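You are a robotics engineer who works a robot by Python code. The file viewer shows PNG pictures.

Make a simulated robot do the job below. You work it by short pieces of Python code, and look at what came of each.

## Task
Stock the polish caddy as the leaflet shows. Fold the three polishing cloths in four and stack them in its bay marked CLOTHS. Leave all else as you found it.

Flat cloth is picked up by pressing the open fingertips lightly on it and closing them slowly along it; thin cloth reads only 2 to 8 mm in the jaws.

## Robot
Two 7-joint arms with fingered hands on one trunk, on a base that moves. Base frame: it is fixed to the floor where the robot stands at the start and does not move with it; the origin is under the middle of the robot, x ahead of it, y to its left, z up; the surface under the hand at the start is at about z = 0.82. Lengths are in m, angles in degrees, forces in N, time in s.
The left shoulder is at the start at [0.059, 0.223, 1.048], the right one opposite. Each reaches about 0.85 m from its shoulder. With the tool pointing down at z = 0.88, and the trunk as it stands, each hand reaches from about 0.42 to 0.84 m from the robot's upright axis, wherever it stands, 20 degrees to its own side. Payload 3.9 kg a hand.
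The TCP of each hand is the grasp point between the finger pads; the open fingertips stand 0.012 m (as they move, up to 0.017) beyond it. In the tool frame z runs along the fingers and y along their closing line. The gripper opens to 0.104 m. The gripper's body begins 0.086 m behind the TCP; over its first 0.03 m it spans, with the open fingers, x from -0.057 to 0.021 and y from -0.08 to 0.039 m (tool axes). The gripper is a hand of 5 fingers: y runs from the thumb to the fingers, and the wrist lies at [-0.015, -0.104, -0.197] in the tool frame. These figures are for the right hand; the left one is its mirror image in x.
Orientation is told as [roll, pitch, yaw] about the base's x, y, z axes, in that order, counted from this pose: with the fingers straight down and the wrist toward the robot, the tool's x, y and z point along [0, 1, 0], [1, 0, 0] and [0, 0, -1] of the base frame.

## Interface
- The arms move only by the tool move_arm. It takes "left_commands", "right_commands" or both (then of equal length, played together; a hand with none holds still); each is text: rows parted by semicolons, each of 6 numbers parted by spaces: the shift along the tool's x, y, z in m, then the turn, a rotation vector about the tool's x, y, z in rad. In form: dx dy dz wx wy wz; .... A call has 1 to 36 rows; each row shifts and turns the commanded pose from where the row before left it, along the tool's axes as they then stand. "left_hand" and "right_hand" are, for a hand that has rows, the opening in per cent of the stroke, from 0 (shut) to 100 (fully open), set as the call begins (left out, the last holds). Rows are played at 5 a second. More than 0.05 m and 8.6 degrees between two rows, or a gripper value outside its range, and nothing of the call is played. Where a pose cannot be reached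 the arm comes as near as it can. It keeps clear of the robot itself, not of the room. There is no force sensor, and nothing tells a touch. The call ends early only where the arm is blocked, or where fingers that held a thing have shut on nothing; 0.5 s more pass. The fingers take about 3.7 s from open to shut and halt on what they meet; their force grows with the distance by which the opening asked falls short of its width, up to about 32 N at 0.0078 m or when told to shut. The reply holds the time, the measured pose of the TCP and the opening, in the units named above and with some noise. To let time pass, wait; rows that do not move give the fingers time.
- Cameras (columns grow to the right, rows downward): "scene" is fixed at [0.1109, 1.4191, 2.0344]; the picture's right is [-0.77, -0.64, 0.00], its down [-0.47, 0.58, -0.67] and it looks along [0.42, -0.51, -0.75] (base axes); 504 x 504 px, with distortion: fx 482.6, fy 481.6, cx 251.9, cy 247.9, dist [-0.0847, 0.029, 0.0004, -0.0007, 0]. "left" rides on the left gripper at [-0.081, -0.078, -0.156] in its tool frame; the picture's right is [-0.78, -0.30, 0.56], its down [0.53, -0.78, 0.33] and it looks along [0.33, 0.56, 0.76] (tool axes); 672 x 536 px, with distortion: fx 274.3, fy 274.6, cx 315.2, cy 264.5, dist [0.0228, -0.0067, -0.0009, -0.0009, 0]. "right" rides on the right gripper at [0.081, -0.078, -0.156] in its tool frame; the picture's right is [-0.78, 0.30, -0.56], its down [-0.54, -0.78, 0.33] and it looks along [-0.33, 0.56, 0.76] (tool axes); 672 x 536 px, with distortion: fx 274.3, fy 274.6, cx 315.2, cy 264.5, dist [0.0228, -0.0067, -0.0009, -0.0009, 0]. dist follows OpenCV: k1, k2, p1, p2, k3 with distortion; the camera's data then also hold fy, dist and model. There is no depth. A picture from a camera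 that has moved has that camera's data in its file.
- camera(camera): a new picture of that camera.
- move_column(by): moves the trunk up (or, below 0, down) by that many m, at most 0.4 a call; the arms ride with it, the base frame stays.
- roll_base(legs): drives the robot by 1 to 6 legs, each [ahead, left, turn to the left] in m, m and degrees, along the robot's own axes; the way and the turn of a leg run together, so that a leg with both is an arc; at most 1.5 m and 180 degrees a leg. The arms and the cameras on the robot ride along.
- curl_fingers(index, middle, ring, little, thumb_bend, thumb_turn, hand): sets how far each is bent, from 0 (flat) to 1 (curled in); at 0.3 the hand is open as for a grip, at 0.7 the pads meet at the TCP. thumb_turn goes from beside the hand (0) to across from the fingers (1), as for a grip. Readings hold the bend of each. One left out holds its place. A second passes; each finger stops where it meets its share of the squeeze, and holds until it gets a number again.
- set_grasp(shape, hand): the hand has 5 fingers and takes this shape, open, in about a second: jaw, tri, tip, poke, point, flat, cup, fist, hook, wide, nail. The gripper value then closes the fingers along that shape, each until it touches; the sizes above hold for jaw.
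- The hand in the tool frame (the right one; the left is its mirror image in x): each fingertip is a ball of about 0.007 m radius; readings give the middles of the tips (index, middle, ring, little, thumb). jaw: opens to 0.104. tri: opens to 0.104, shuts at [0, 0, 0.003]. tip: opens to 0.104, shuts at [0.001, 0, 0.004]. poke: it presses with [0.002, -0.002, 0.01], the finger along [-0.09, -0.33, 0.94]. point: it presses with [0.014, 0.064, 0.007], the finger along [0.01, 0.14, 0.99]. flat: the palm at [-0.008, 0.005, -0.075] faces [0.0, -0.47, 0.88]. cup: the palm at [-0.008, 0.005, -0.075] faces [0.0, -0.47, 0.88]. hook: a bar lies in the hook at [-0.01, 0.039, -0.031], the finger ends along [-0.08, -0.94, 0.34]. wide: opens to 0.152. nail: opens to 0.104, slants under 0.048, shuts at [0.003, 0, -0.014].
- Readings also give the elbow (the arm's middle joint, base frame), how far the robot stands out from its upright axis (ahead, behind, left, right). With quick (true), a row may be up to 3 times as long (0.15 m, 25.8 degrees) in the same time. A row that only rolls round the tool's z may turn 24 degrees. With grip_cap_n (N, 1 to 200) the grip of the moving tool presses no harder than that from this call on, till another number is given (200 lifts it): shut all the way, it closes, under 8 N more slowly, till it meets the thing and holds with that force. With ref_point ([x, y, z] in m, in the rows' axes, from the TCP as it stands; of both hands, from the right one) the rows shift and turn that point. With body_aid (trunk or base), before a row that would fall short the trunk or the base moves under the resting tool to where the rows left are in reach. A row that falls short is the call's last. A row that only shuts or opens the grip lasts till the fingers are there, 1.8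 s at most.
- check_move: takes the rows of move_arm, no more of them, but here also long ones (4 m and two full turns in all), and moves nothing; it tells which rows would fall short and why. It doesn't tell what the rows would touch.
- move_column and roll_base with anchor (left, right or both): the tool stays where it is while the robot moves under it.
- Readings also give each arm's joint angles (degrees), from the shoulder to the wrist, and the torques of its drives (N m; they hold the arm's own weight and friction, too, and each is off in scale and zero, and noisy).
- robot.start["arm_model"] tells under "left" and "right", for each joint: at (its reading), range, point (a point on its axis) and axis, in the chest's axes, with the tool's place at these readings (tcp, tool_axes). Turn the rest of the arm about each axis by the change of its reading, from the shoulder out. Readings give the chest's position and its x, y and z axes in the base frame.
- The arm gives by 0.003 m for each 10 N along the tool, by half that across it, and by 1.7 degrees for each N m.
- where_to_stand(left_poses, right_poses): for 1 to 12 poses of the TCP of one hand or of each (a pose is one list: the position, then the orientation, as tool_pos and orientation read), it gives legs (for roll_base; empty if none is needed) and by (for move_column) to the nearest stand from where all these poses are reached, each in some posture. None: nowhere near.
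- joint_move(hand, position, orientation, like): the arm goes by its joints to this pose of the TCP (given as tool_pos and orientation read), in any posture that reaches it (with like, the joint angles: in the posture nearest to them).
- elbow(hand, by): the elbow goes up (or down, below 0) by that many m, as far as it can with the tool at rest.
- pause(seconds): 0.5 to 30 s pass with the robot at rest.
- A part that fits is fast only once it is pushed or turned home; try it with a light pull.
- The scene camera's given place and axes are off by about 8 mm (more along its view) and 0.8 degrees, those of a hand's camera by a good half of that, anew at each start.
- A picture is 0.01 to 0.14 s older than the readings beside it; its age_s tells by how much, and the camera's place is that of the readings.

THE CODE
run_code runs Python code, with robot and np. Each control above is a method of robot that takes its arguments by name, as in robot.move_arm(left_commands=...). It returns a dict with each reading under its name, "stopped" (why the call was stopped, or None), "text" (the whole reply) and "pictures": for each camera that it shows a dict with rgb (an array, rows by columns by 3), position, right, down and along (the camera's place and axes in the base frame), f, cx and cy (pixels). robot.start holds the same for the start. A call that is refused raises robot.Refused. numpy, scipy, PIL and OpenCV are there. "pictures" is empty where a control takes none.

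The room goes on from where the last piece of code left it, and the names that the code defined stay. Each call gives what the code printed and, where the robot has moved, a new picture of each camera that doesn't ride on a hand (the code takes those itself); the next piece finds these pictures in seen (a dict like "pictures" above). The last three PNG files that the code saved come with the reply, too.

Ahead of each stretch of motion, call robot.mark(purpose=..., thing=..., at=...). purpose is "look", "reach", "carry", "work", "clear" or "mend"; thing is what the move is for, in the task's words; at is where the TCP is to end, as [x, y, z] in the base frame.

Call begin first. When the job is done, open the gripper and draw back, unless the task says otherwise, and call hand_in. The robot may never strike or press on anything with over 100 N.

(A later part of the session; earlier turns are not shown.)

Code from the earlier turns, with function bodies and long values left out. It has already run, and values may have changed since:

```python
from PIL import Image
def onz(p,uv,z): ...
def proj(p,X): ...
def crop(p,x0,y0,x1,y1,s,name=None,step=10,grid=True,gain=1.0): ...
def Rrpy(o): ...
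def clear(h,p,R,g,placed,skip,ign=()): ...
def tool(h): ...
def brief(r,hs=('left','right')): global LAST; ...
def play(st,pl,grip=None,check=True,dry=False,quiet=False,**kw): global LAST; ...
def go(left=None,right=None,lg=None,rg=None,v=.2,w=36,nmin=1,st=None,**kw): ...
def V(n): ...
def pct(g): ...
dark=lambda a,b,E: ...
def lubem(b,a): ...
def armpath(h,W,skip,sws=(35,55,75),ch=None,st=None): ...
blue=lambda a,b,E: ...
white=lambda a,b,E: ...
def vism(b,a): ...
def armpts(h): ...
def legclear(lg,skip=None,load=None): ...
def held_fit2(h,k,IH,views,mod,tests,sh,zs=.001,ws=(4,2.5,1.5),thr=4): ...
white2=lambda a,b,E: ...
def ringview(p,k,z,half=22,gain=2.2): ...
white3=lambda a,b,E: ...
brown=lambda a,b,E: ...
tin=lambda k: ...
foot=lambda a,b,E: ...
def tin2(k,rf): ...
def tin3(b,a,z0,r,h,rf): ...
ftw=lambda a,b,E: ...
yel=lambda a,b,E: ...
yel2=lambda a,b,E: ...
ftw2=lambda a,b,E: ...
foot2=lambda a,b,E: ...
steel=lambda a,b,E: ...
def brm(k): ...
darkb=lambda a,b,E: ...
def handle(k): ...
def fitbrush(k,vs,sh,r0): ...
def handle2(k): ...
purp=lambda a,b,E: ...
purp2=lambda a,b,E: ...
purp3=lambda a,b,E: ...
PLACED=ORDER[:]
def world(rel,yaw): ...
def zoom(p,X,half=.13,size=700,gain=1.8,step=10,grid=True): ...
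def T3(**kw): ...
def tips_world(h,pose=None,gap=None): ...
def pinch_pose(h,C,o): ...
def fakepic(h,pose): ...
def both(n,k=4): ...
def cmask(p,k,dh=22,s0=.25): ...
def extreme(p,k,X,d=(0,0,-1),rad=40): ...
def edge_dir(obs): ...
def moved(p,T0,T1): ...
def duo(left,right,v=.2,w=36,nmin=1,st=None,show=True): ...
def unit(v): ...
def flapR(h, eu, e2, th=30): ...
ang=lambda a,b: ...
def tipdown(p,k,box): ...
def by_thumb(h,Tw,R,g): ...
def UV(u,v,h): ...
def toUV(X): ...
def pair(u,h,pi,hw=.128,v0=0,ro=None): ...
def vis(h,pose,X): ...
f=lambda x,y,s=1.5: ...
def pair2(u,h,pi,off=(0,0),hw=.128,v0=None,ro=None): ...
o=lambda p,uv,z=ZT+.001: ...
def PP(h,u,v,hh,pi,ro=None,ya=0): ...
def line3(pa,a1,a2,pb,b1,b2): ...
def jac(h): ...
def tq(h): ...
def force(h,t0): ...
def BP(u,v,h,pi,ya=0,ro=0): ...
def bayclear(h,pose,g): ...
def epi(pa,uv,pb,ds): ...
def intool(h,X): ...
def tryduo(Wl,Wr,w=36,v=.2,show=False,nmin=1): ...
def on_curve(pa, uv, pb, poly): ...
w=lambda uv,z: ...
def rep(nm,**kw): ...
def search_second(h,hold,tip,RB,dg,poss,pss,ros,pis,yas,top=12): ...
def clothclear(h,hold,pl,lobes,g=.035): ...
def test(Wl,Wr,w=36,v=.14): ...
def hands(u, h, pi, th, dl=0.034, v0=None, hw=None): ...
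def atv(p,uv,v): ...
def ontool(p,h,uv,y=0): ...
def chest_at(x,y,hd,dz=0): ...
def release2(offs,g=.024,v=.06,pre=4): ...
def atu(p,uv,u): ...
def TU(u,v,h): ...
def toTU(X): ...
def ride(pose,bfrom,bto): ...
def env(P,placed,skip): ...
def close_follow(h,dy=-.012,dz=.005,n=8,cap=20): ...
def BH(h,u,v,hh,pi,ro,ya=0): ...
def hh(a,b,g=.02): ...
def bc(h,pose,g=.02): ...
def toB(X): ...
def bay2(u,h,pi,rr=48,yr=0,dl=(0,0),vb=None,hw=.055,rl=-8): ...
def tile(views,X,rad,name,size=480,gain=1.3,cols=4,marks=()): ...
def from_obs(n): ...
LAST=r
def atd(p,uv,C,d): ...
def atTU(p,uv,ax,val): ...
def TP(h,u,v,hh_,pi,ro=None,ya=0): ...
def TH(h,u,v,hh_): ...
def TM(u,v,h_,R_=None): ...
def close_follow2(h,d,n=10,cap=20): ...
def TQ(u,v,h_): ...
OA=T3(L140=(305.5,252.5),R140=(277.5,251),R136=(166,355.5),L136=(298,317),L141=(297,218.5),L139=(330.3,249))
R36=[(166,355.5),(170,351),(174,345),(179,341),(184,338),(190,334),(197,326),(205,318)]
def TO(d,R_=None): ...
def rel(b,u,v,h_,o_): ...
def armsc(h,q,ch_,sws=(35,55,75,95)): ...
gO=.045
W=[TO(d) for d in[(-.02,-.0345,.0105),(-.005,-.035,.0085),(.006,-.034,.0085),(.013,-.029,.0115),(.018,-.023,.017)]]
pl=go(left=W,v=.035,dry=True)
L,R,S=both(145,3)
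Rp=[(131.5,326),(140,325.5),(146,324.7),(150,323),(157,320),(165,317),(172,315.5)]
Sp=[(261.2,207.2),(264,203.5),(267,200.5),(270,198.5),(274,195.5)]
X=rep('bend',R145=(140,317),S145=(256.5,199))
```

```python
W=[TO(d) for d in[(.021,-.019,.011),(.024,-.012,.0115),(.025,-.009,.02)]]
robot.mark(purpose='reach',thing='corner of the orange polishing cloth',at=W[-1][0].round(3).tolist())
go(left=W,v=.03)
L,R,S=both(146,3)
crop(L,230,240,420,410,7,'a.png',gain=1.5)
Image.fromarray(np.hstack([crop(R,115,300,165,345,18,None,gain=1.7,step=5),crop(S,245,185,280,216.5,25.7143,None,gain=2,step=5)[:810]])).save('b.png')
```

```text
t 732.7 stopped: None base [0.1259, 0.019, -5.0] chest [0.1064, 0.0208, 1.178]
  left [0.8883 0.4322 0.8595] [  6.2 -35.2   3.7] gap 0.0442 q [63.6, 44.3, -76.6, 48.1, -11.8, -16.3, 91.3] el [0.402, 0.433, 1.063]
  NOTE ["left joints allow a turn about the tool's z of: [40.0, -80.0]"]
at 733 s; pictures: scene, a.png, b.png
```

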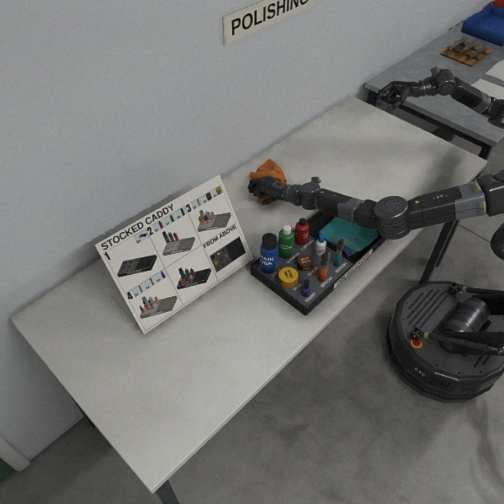

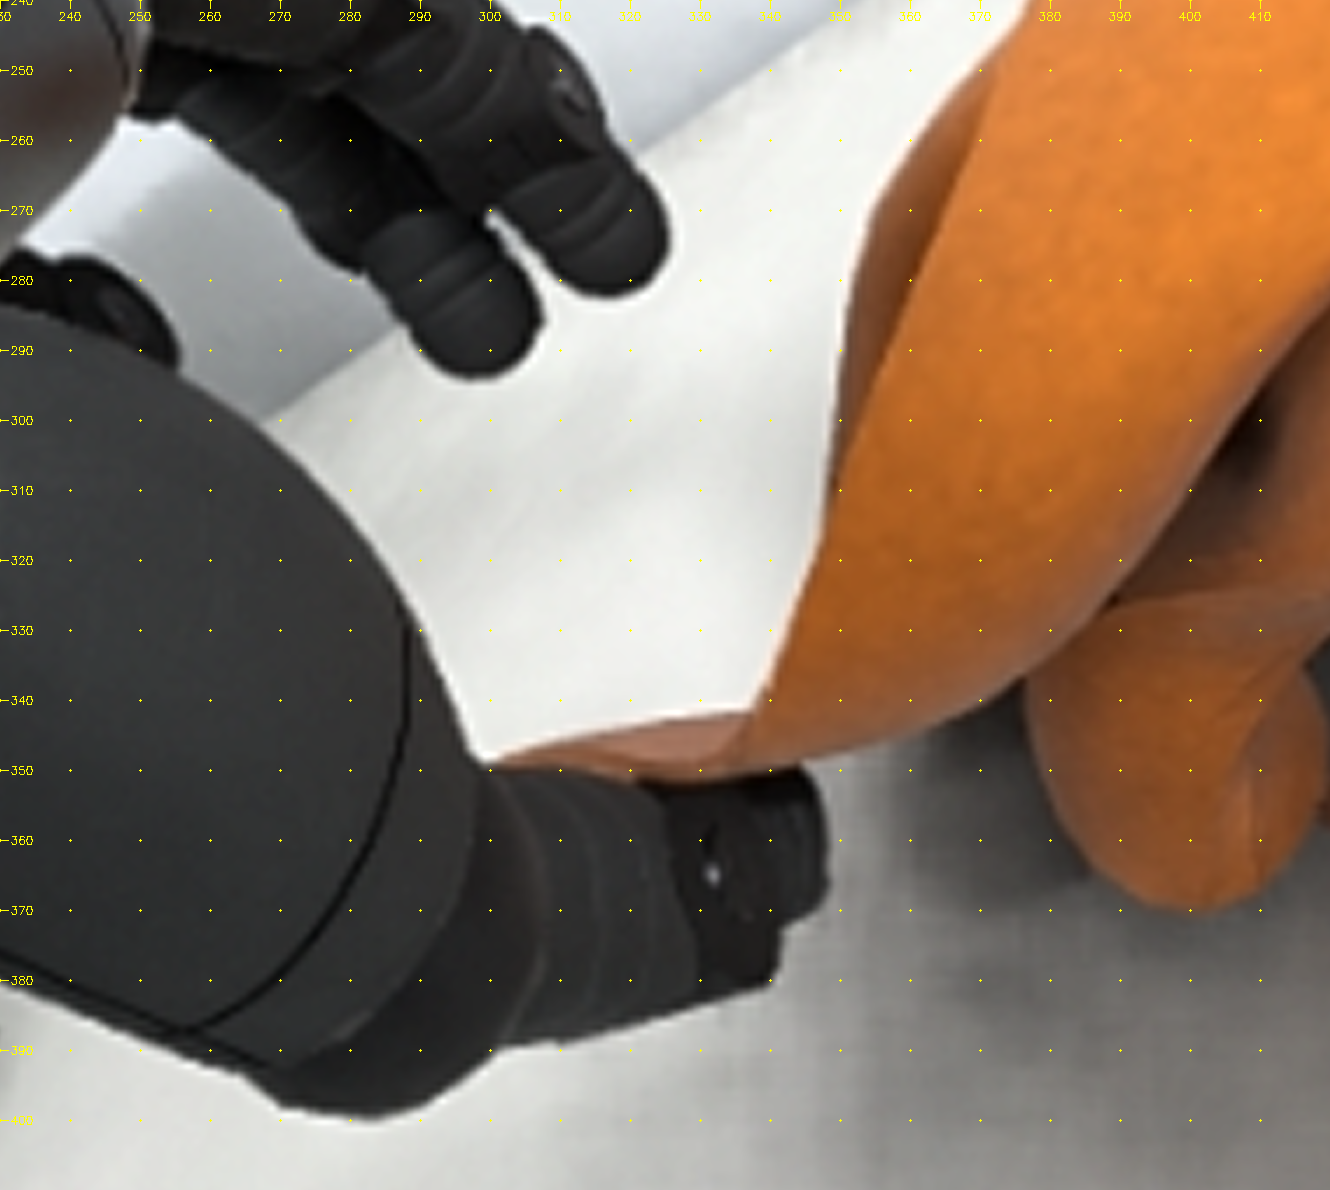

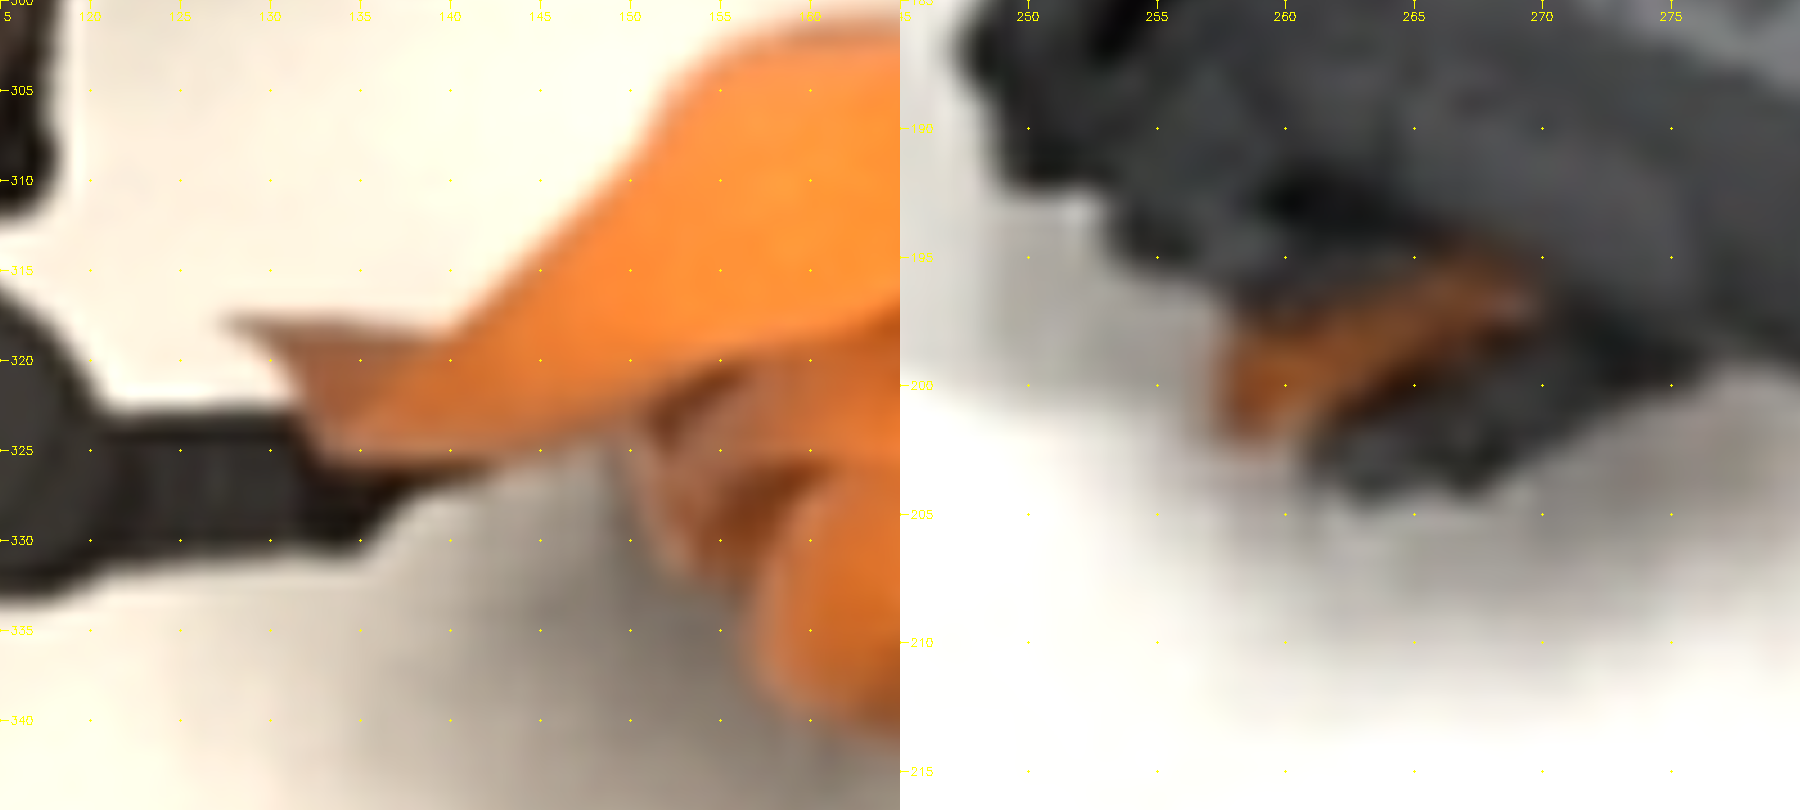

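```python
X=rep('tip',R146=(127.3,317.8),L146=(299,349));print(intool('left',X),proj(S,X))
X=rep('tip',R146=(127.3,317.8),S146=(257.7,202.5));print(intool('left',X),proj(L,X))
Rp=[(127.3,317.8),(131,321.5),(133,325),(137,326),(142,325.7),(146,324.7),(150,323),(157,320),(165,317)]
for uv in[(315,350),(327,352),(340,349.5),(355,346),(372,339),(390,324)]:
    X,e=on_curve(L,uv,R,Rp);print(uv,(X-OA).round(3),intool('left',X).round(3),round(e,1))
Rp=[(127.3,317.8),(133,317.7),(140,318.7),(146,319.5)]
for uv in[(315,345.5),(325,343),(336,341.5)]:
    X,e=on_curve(L,uv,R,Rp);print('side',uv,(X-OA).round(3),intool('left',X).round(3),round(e,1))
print('thumb',(tips_world('left')[2]-OA).round(3),LAST['left_fingertips'][4])
```

```text
tip [0.8602 0.4382 0.861 ] err 2.5 rel [ 0.019 -0.003  0.041] d 0.045
[ 0.0096 -0.0217 -0.0163] [262.6023 199.6192]
tip [0.8683 0.4546 0.8535] err 0.4 rel [0.028 0.014 0.033] d 0.045
[ 0.0241 -0.0186 -0.0032] [290.7025 355.1681]
(315, 350) [ 0.01 -0.02  0.04] [-0.006 -0.031 -0.024] 0.0
(327, 352) [ 0.003 -0.03   0.04 ] [-0.016 -0.037 -0.029] 0.1
(340, 349.5) [ 0.002 -0.038  0.039] [-0.023 -0.039 -0.03 ] 0.0
(355, 346) [ 0.005 -0.043  0.034] [-0.029 -0.04  -0.026] 0.1
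(372, 339) [ 0.02  -0.043  0.021] [-0.032 -0.035 -0.006] 0.0
(390, 324) [ 0.047 -0.044  0.003] [-0.038 -0.023  0.023] 0.0
side (315, 345.5) [ 0.028 -0.006  0.03 ] [ 0.004 -0.021 -0.004] 0.1
side (325, 343) [ 0.028 -0.012  0.028] [-0.002 -0.022 -0.002] 0.0
side (336, 341.5) [ 0.03  -0.018  0.024] [-0.008 -0.024  0.001] 0.0
thumb [ 0.024 -0.01   0.019] [-0.0001, -0.0308, 0.0032]
at 733 s; pictures: none, as the robot has not moved
```

```python
robot.mark(purpose='reach',thing='corner of the orange polishing cloth',at=tool('left')[0].round(3).tolist())
close_follow2('left',(0,-.016,.001),n=9);brief(robot.pause(seconds=.5),('left',));print(LAST['left_fingertips'])
L,R,S=both(147,3)
crop(L,230,230,420,400,7,'a.png',gain=1.5)
Image.fromarray(np.hstack([crop(R,115,295,165,340,18,None,gain=1.7,step=5),crop(S,245,185,280,216.5,25.7143,None,gain=2,step=5)[:810]])).save('b.png')
```

```text
t 735.0 stopped: None base [0.126, 0.019, -5.0] chest [0.1063, 0.0209, 1.1778]
  left [0.8753 0.4318 0.8493] [  6.2 -35.2   3.7] gap 0.0 q [61.8, 46.3, -76.9, 52.0, -15.5, -18.3, 95.5] el [0.393, 0.442, 1.059]
  NOTE ["left joints allow a turn about the tool's z of: [50.0, -90.0]"]
t 736.1 stopped: None base [0.126, 0.019, -5.0] chest [0.1063, 0.0209, 1.1778]
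  left [0.8754 0.4317 0.8493] [  6.1 -35.2   3.7] gap 0.0 q [61.8, 46.3, -76.9, 52.0, -15.4, -18.3, 95.5] el [0.393, 0.442, 1.059]
[[-0.008, 0.0014, 0.0042], [0.0086, -0.0025, 0.0034], [0.0252, -0.0056, -0.0637], [0.0369, -0.0063, -0.069], [0.0022, -0.0097, 0.0027]]
at 736 s; pictures: scene, a.png, b.png
```

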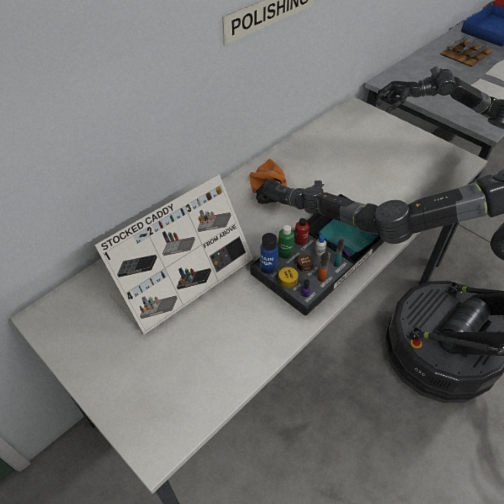

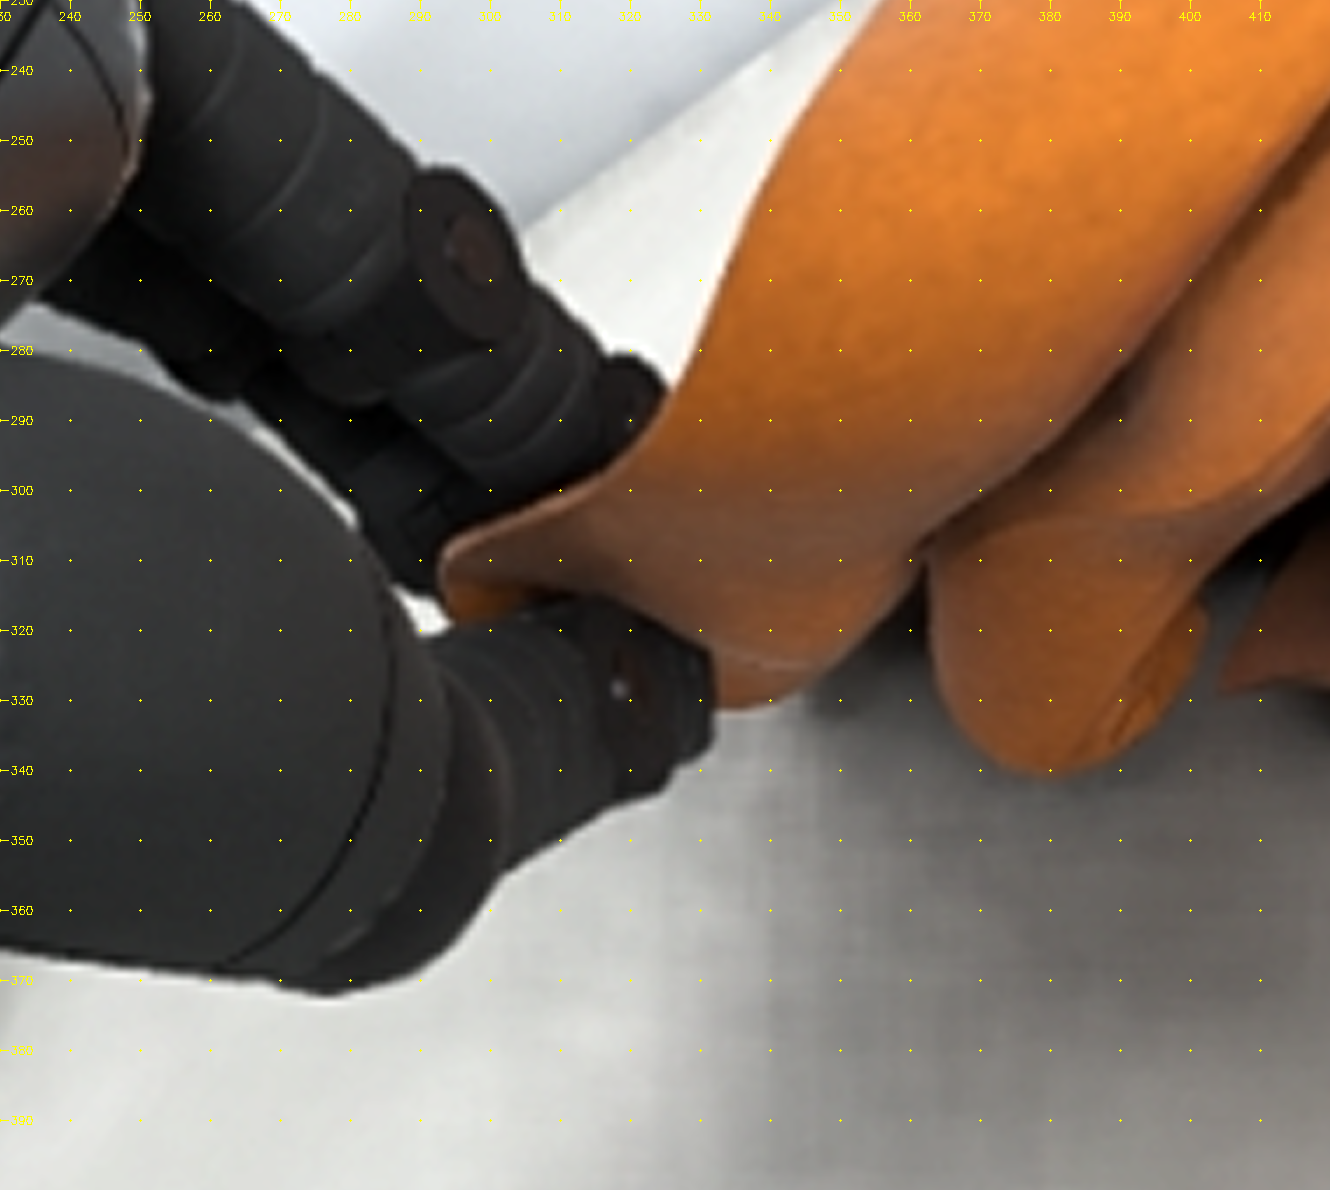

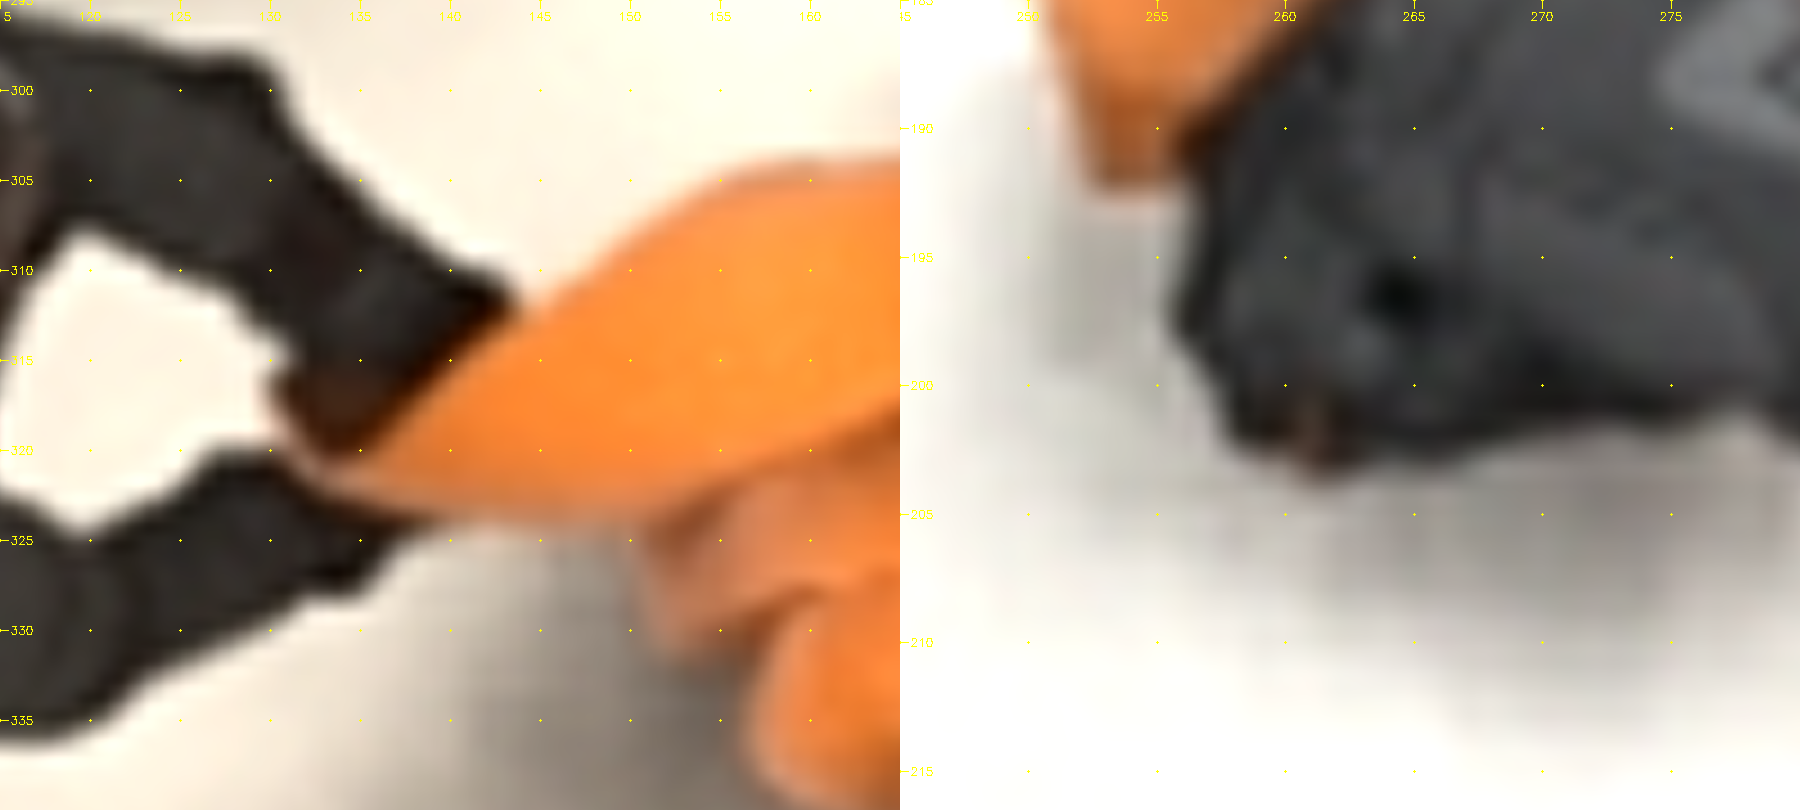

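```python
bN=np.array(LAST['robot x, y, heading'])
Wl=[((0.88,0.405,0.95),[5,-28,4]),((0.855,0.30,1.10),[2,-16,8]),((0.80,0.17,1.235),[0,-8,14]),rel(bN,.62,.12,.465,[0,-5,22])]
Wr=[rel(bN,.53,-.10,.30,[64,-3,-28])]
x=tryduo(Wl,Wr,v=.15,show=True);armpath('left',Wl,None,sws=(55,75,95))
print(vis('right',Wr[0],Wl[-1][0]+[0,0,-.2]),vis('right',Wr[0],Wl[-1][0]))
```

```text
dist [559, 552, 542, 531, 519, 505, 490, 474, 458, 443, 428, 414, 401, 387, 374, 361, 348, 334, 320, 306, 295, 289]
clear 234 rows 22
{'left': [30, 30, 30, 30, 30, 30, 30, 30, 30, 30, 30, 30, 30, 30, 30, 30, 30, 29, 25, 22, 19, 18], 'right': [30, 30, 30, 30, 30, 30, 30, 30, 30, 30, 30, 29, 28, 27, 26, 25, 24, 23, 22, 21, 20, 20]}
ok rows 22 dist 0.289 0.559
arm {55: (29, 6), 75: (28, 12), 95: (29, 20)}
([148, 342], 'ok') ([-84, 200], 'out')
at 736 s; pictures: scene
```

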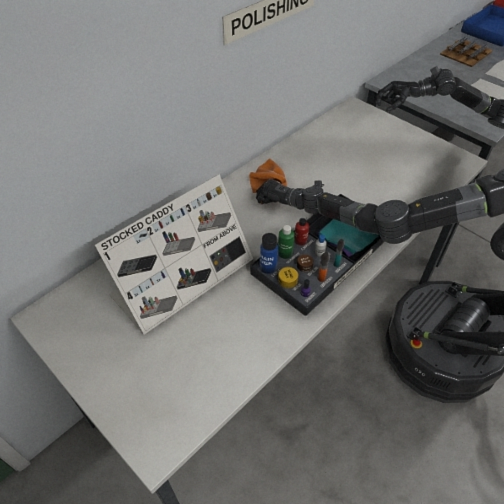

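```python
Wr=[rel(bN,.52,-.08,.31,[66,-3,-14])];print(vis('right',Wr[0],Wl[-1][0]+[0,0,-.2]),vis('right',Wr[0],Wl[-1][0]))
x=tryduo(Wl,Wr,v=.15)
robot.mark(purpose='carry',thing='orange polishing cloth',at=Wl[-1][0].round(3).tolist())
play(*x);brief(robot.pause(seconds=3),())
L,R,S=both(148,3);lp=tool('left')[0]
Image.fromarray(np.hstack([crop(L,0,0,672,536,1.4,None,grid=False,gain=1.3),crop(R,0,0,672,536,1.4,None,grid=False,gain=1.3)])).save('a.png')
crop(S,290,30,430,210,6,'c.png',gain=1.4)
```

```text
([205, 299], 'ok') ([42, 163], 'ok')
ok rows 22 dist 0.272 0.559
t 742.0 stopped: None base [0.1259, 0.019, -5.0] chest [0.1058, 0.0191, 1.1787]
  left [0.7532 0.0862 1.2877] [ 0.1 -5.2 16.8] gap 0.0 q [126.5, 12.6, -95.6, 53.9, 78.6, -90.9, 58.9] el [0.436, 0.267, 1.359]
  right [ 0.6371 -0.1065  1.1321] [ 66.1  -2.8 -19.1] gap 0.0295 q [49.6, 40.2, -31.5, 119.7, 47.8, -57.8, 92.5] el [0.306, -0.427, 1.017]
  NOTE ["left joints allow a turn about the tool's z of: [80.0, -40.0]", "right joints allow a turn about the tool's z of: [110.0, -40.0]"]
t 745.7 stopped: None base [0.126, 0.019, -5.0] chest [0.1058, 0.0189, 1.1787]
at 746 s; pictures: scene, a.png, c.png
```

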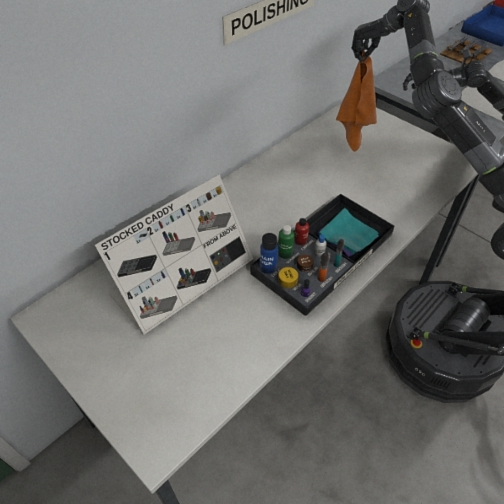

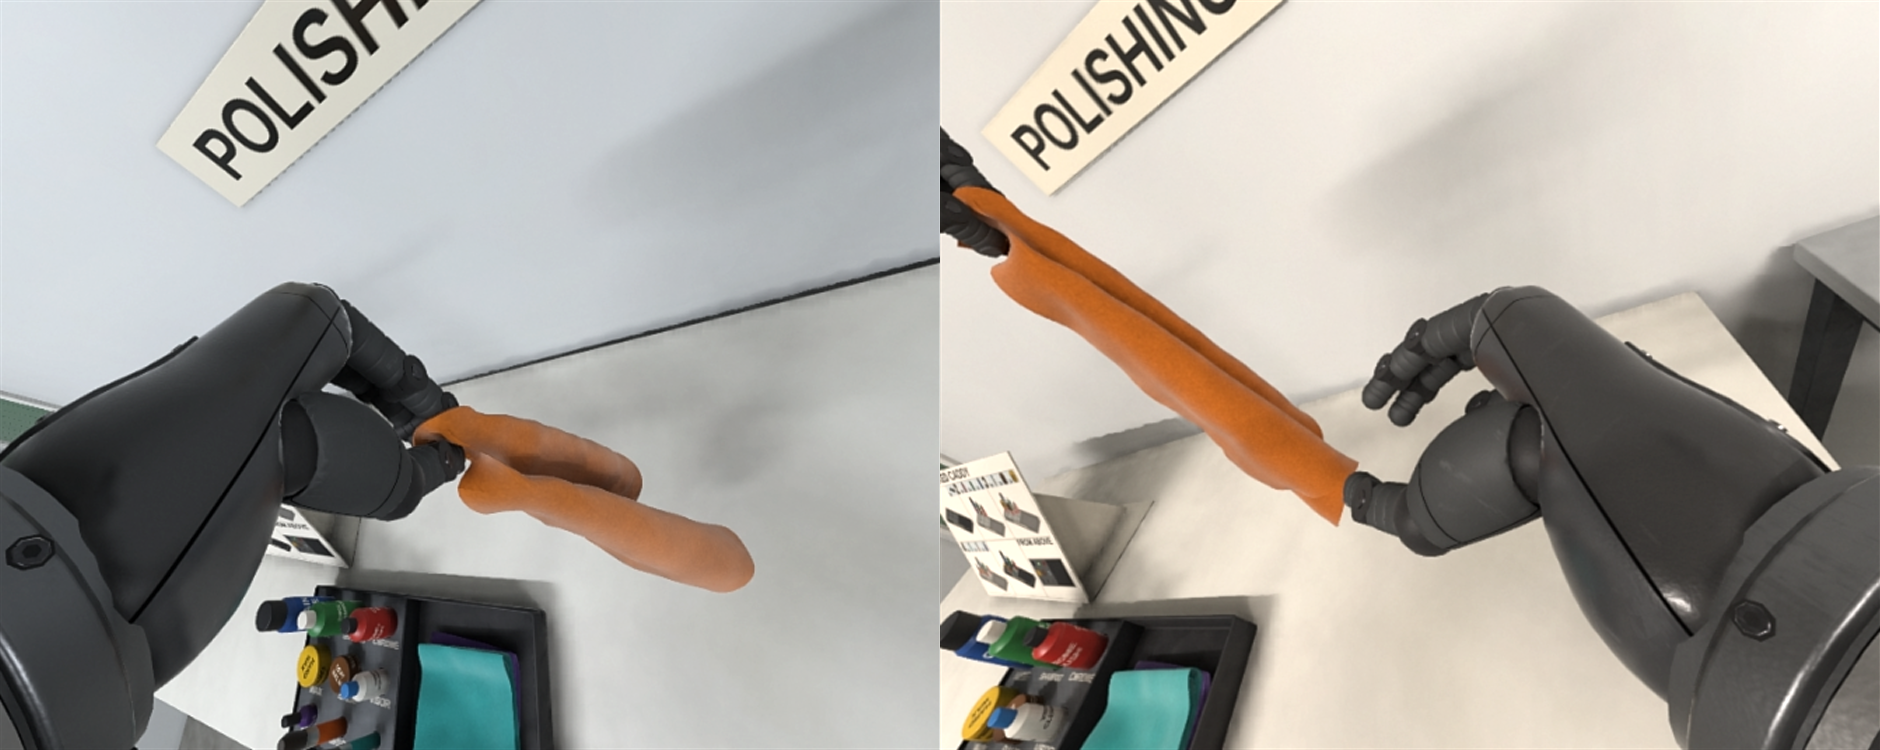

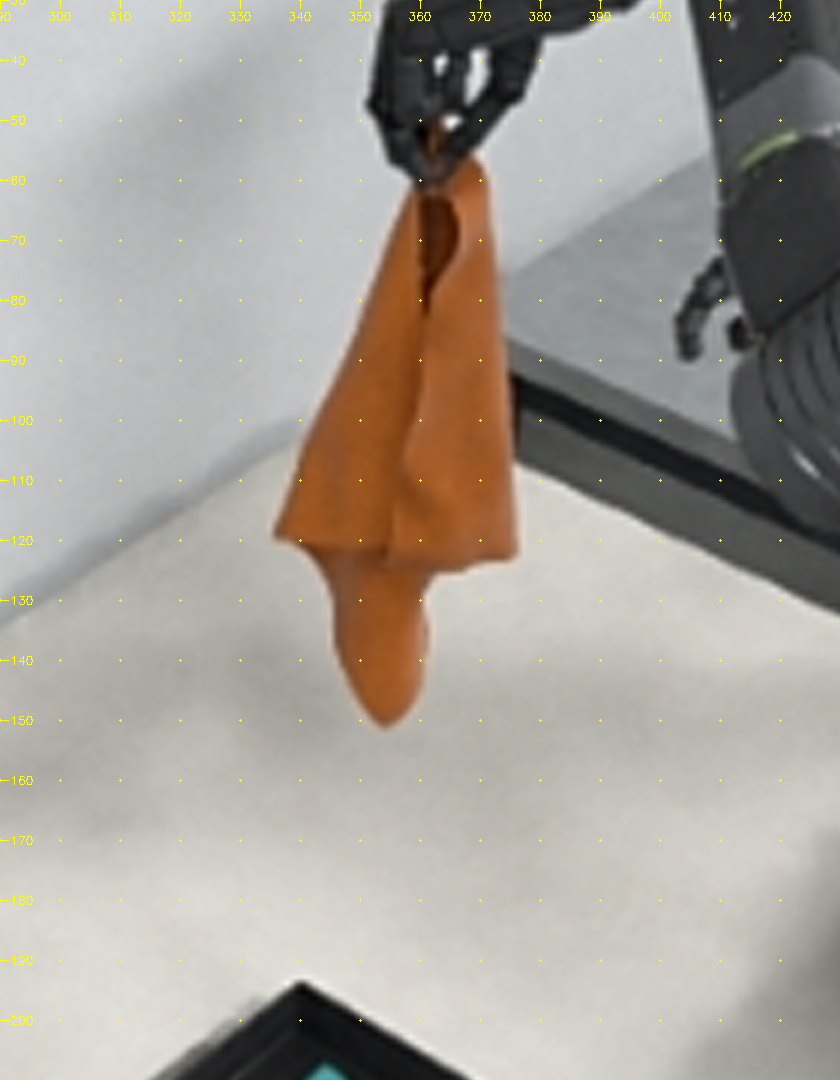

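```python
L,R,S=both(149,6)
Image.fromarray(np.hstack([crop(L,280,270,400,390,7,None,gain=1.5),crop(R,0,115,120,235,7,None,gain=1.5)])).save('a.png')
Image.fromarray(np.hstack([crop(S,330,40,385,100,16,None,gain=1.6,step=5),crop(S,330,95,385,155,16,None,gain=1.6,step=5)])).save('b.png')
Image.fromarray(np.hstack([crop(L,380,280,560,440,5,None,gain=1.3,step=20),crop(R,150,240,330,400,5,None,gain=1.3,step=20)])).save('c.png')
```

```text
at 746 s; pictures: a.png, b.png, c.png
```

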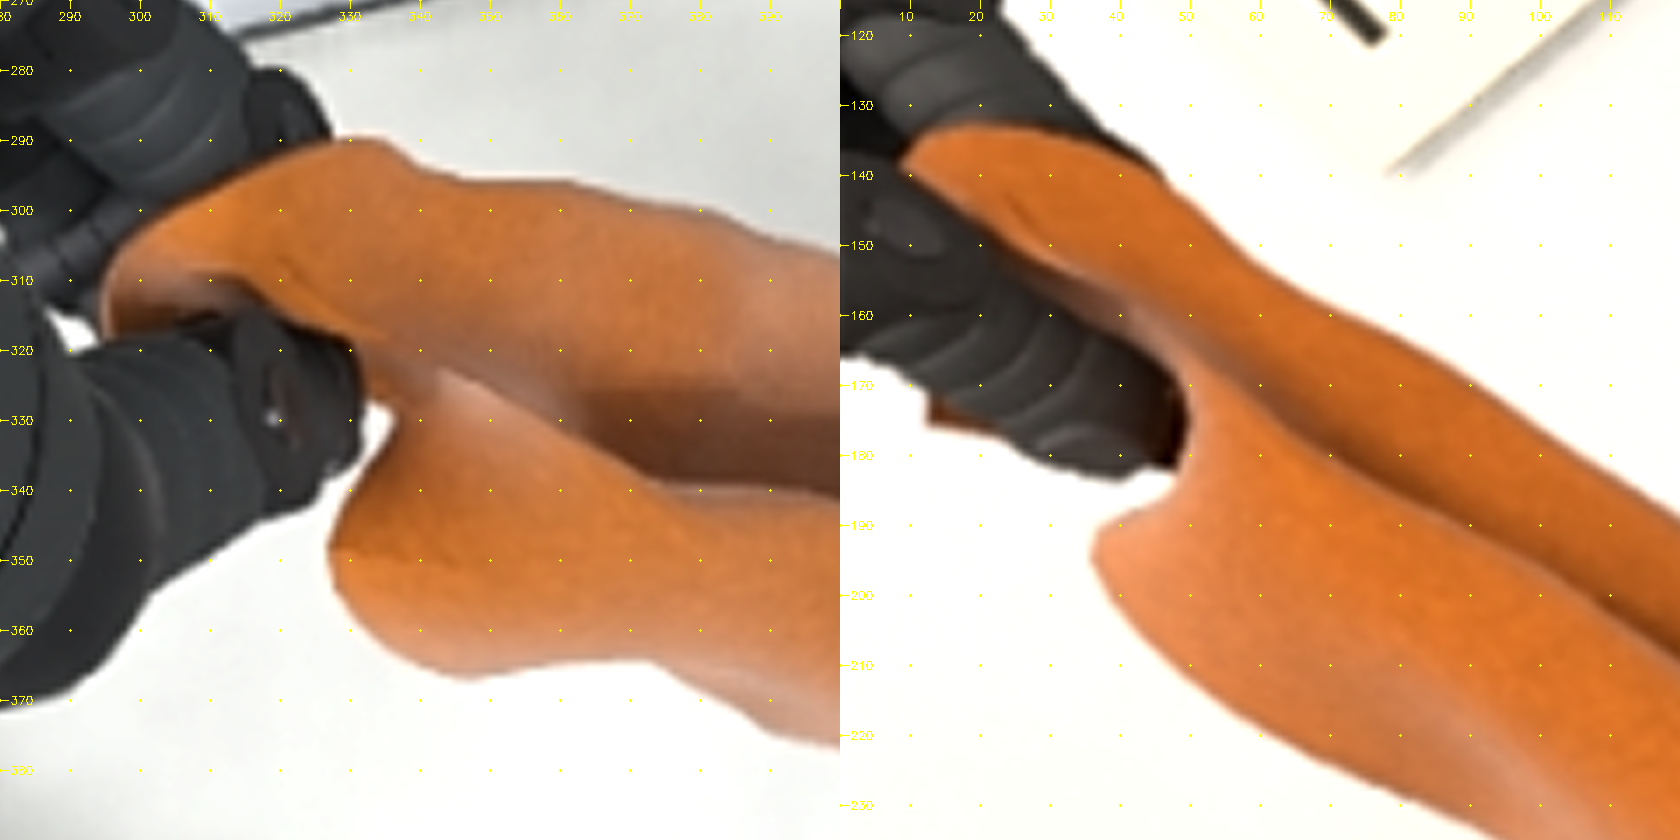

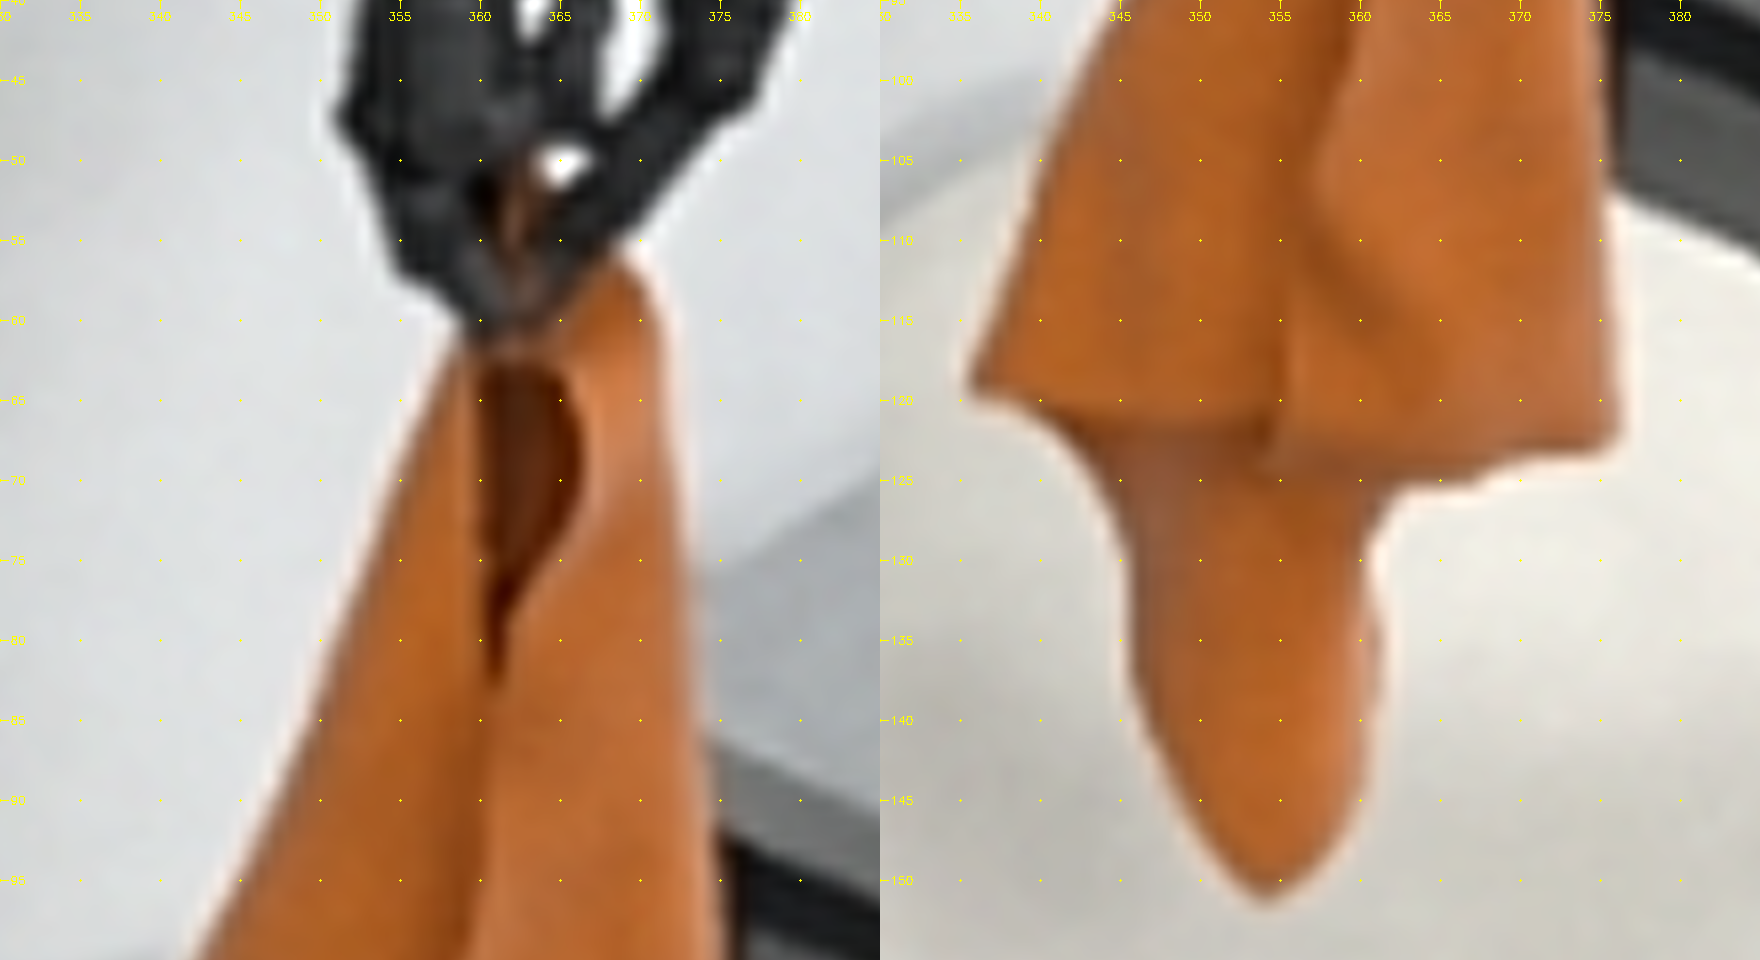

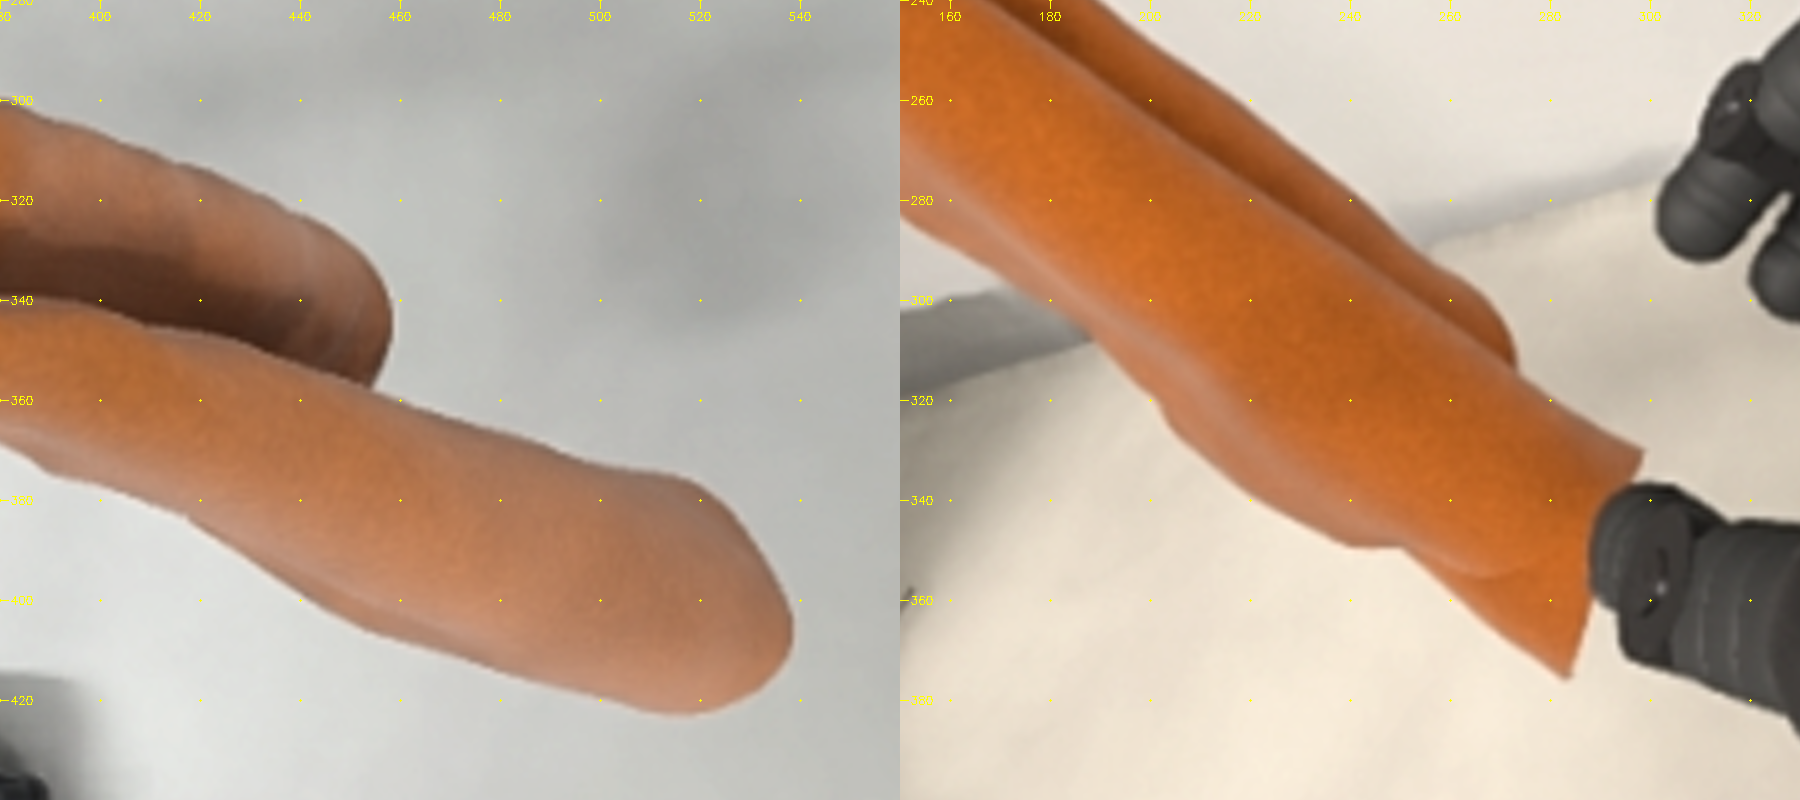

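```python
Image.fromarray(np.vstack([np.hstack([crop(V('R113'),60,200,400,500,2.5,None,step=20,gain=1.2),crop(V('S113'),310,40,423.34,140+40,7.5,None,gain=1.4)[200:950]]),np.hstack([crop(V('L113'),280,160,620,460,2.5,None,step=20,gain=1.2),crop(V('L114'),200,236,540,536,2.5,None,step=20,gain=1.2)])])).save('a.png')
D_=rep('D',R149=(283.5,376),S149=(354.3,151.5))
rep('near lobe',R149=(298,330),L149=(535,398),S149=(376.3,122))
rep('far lobe',R149=(272,306),L149=(457,340))
print(np.linalg.norm(D_-lp))
```

```text
D [0.722  0.0658 0.9171] err 0.4 rel [-0.031 -0.02  -0.371] d 0.372
near lobe [ 0.7087 -0.0197  1.0169] err 7.7 rel [-0.044 -0.106 -0.271] d 0.294
far lobe [0.7897 0.0454 1.0003] err 1.3 rel [ 0.037 -0.041 -0.287] d 0.293
0.372493380861018
at 746 s; pictures: a.png
```

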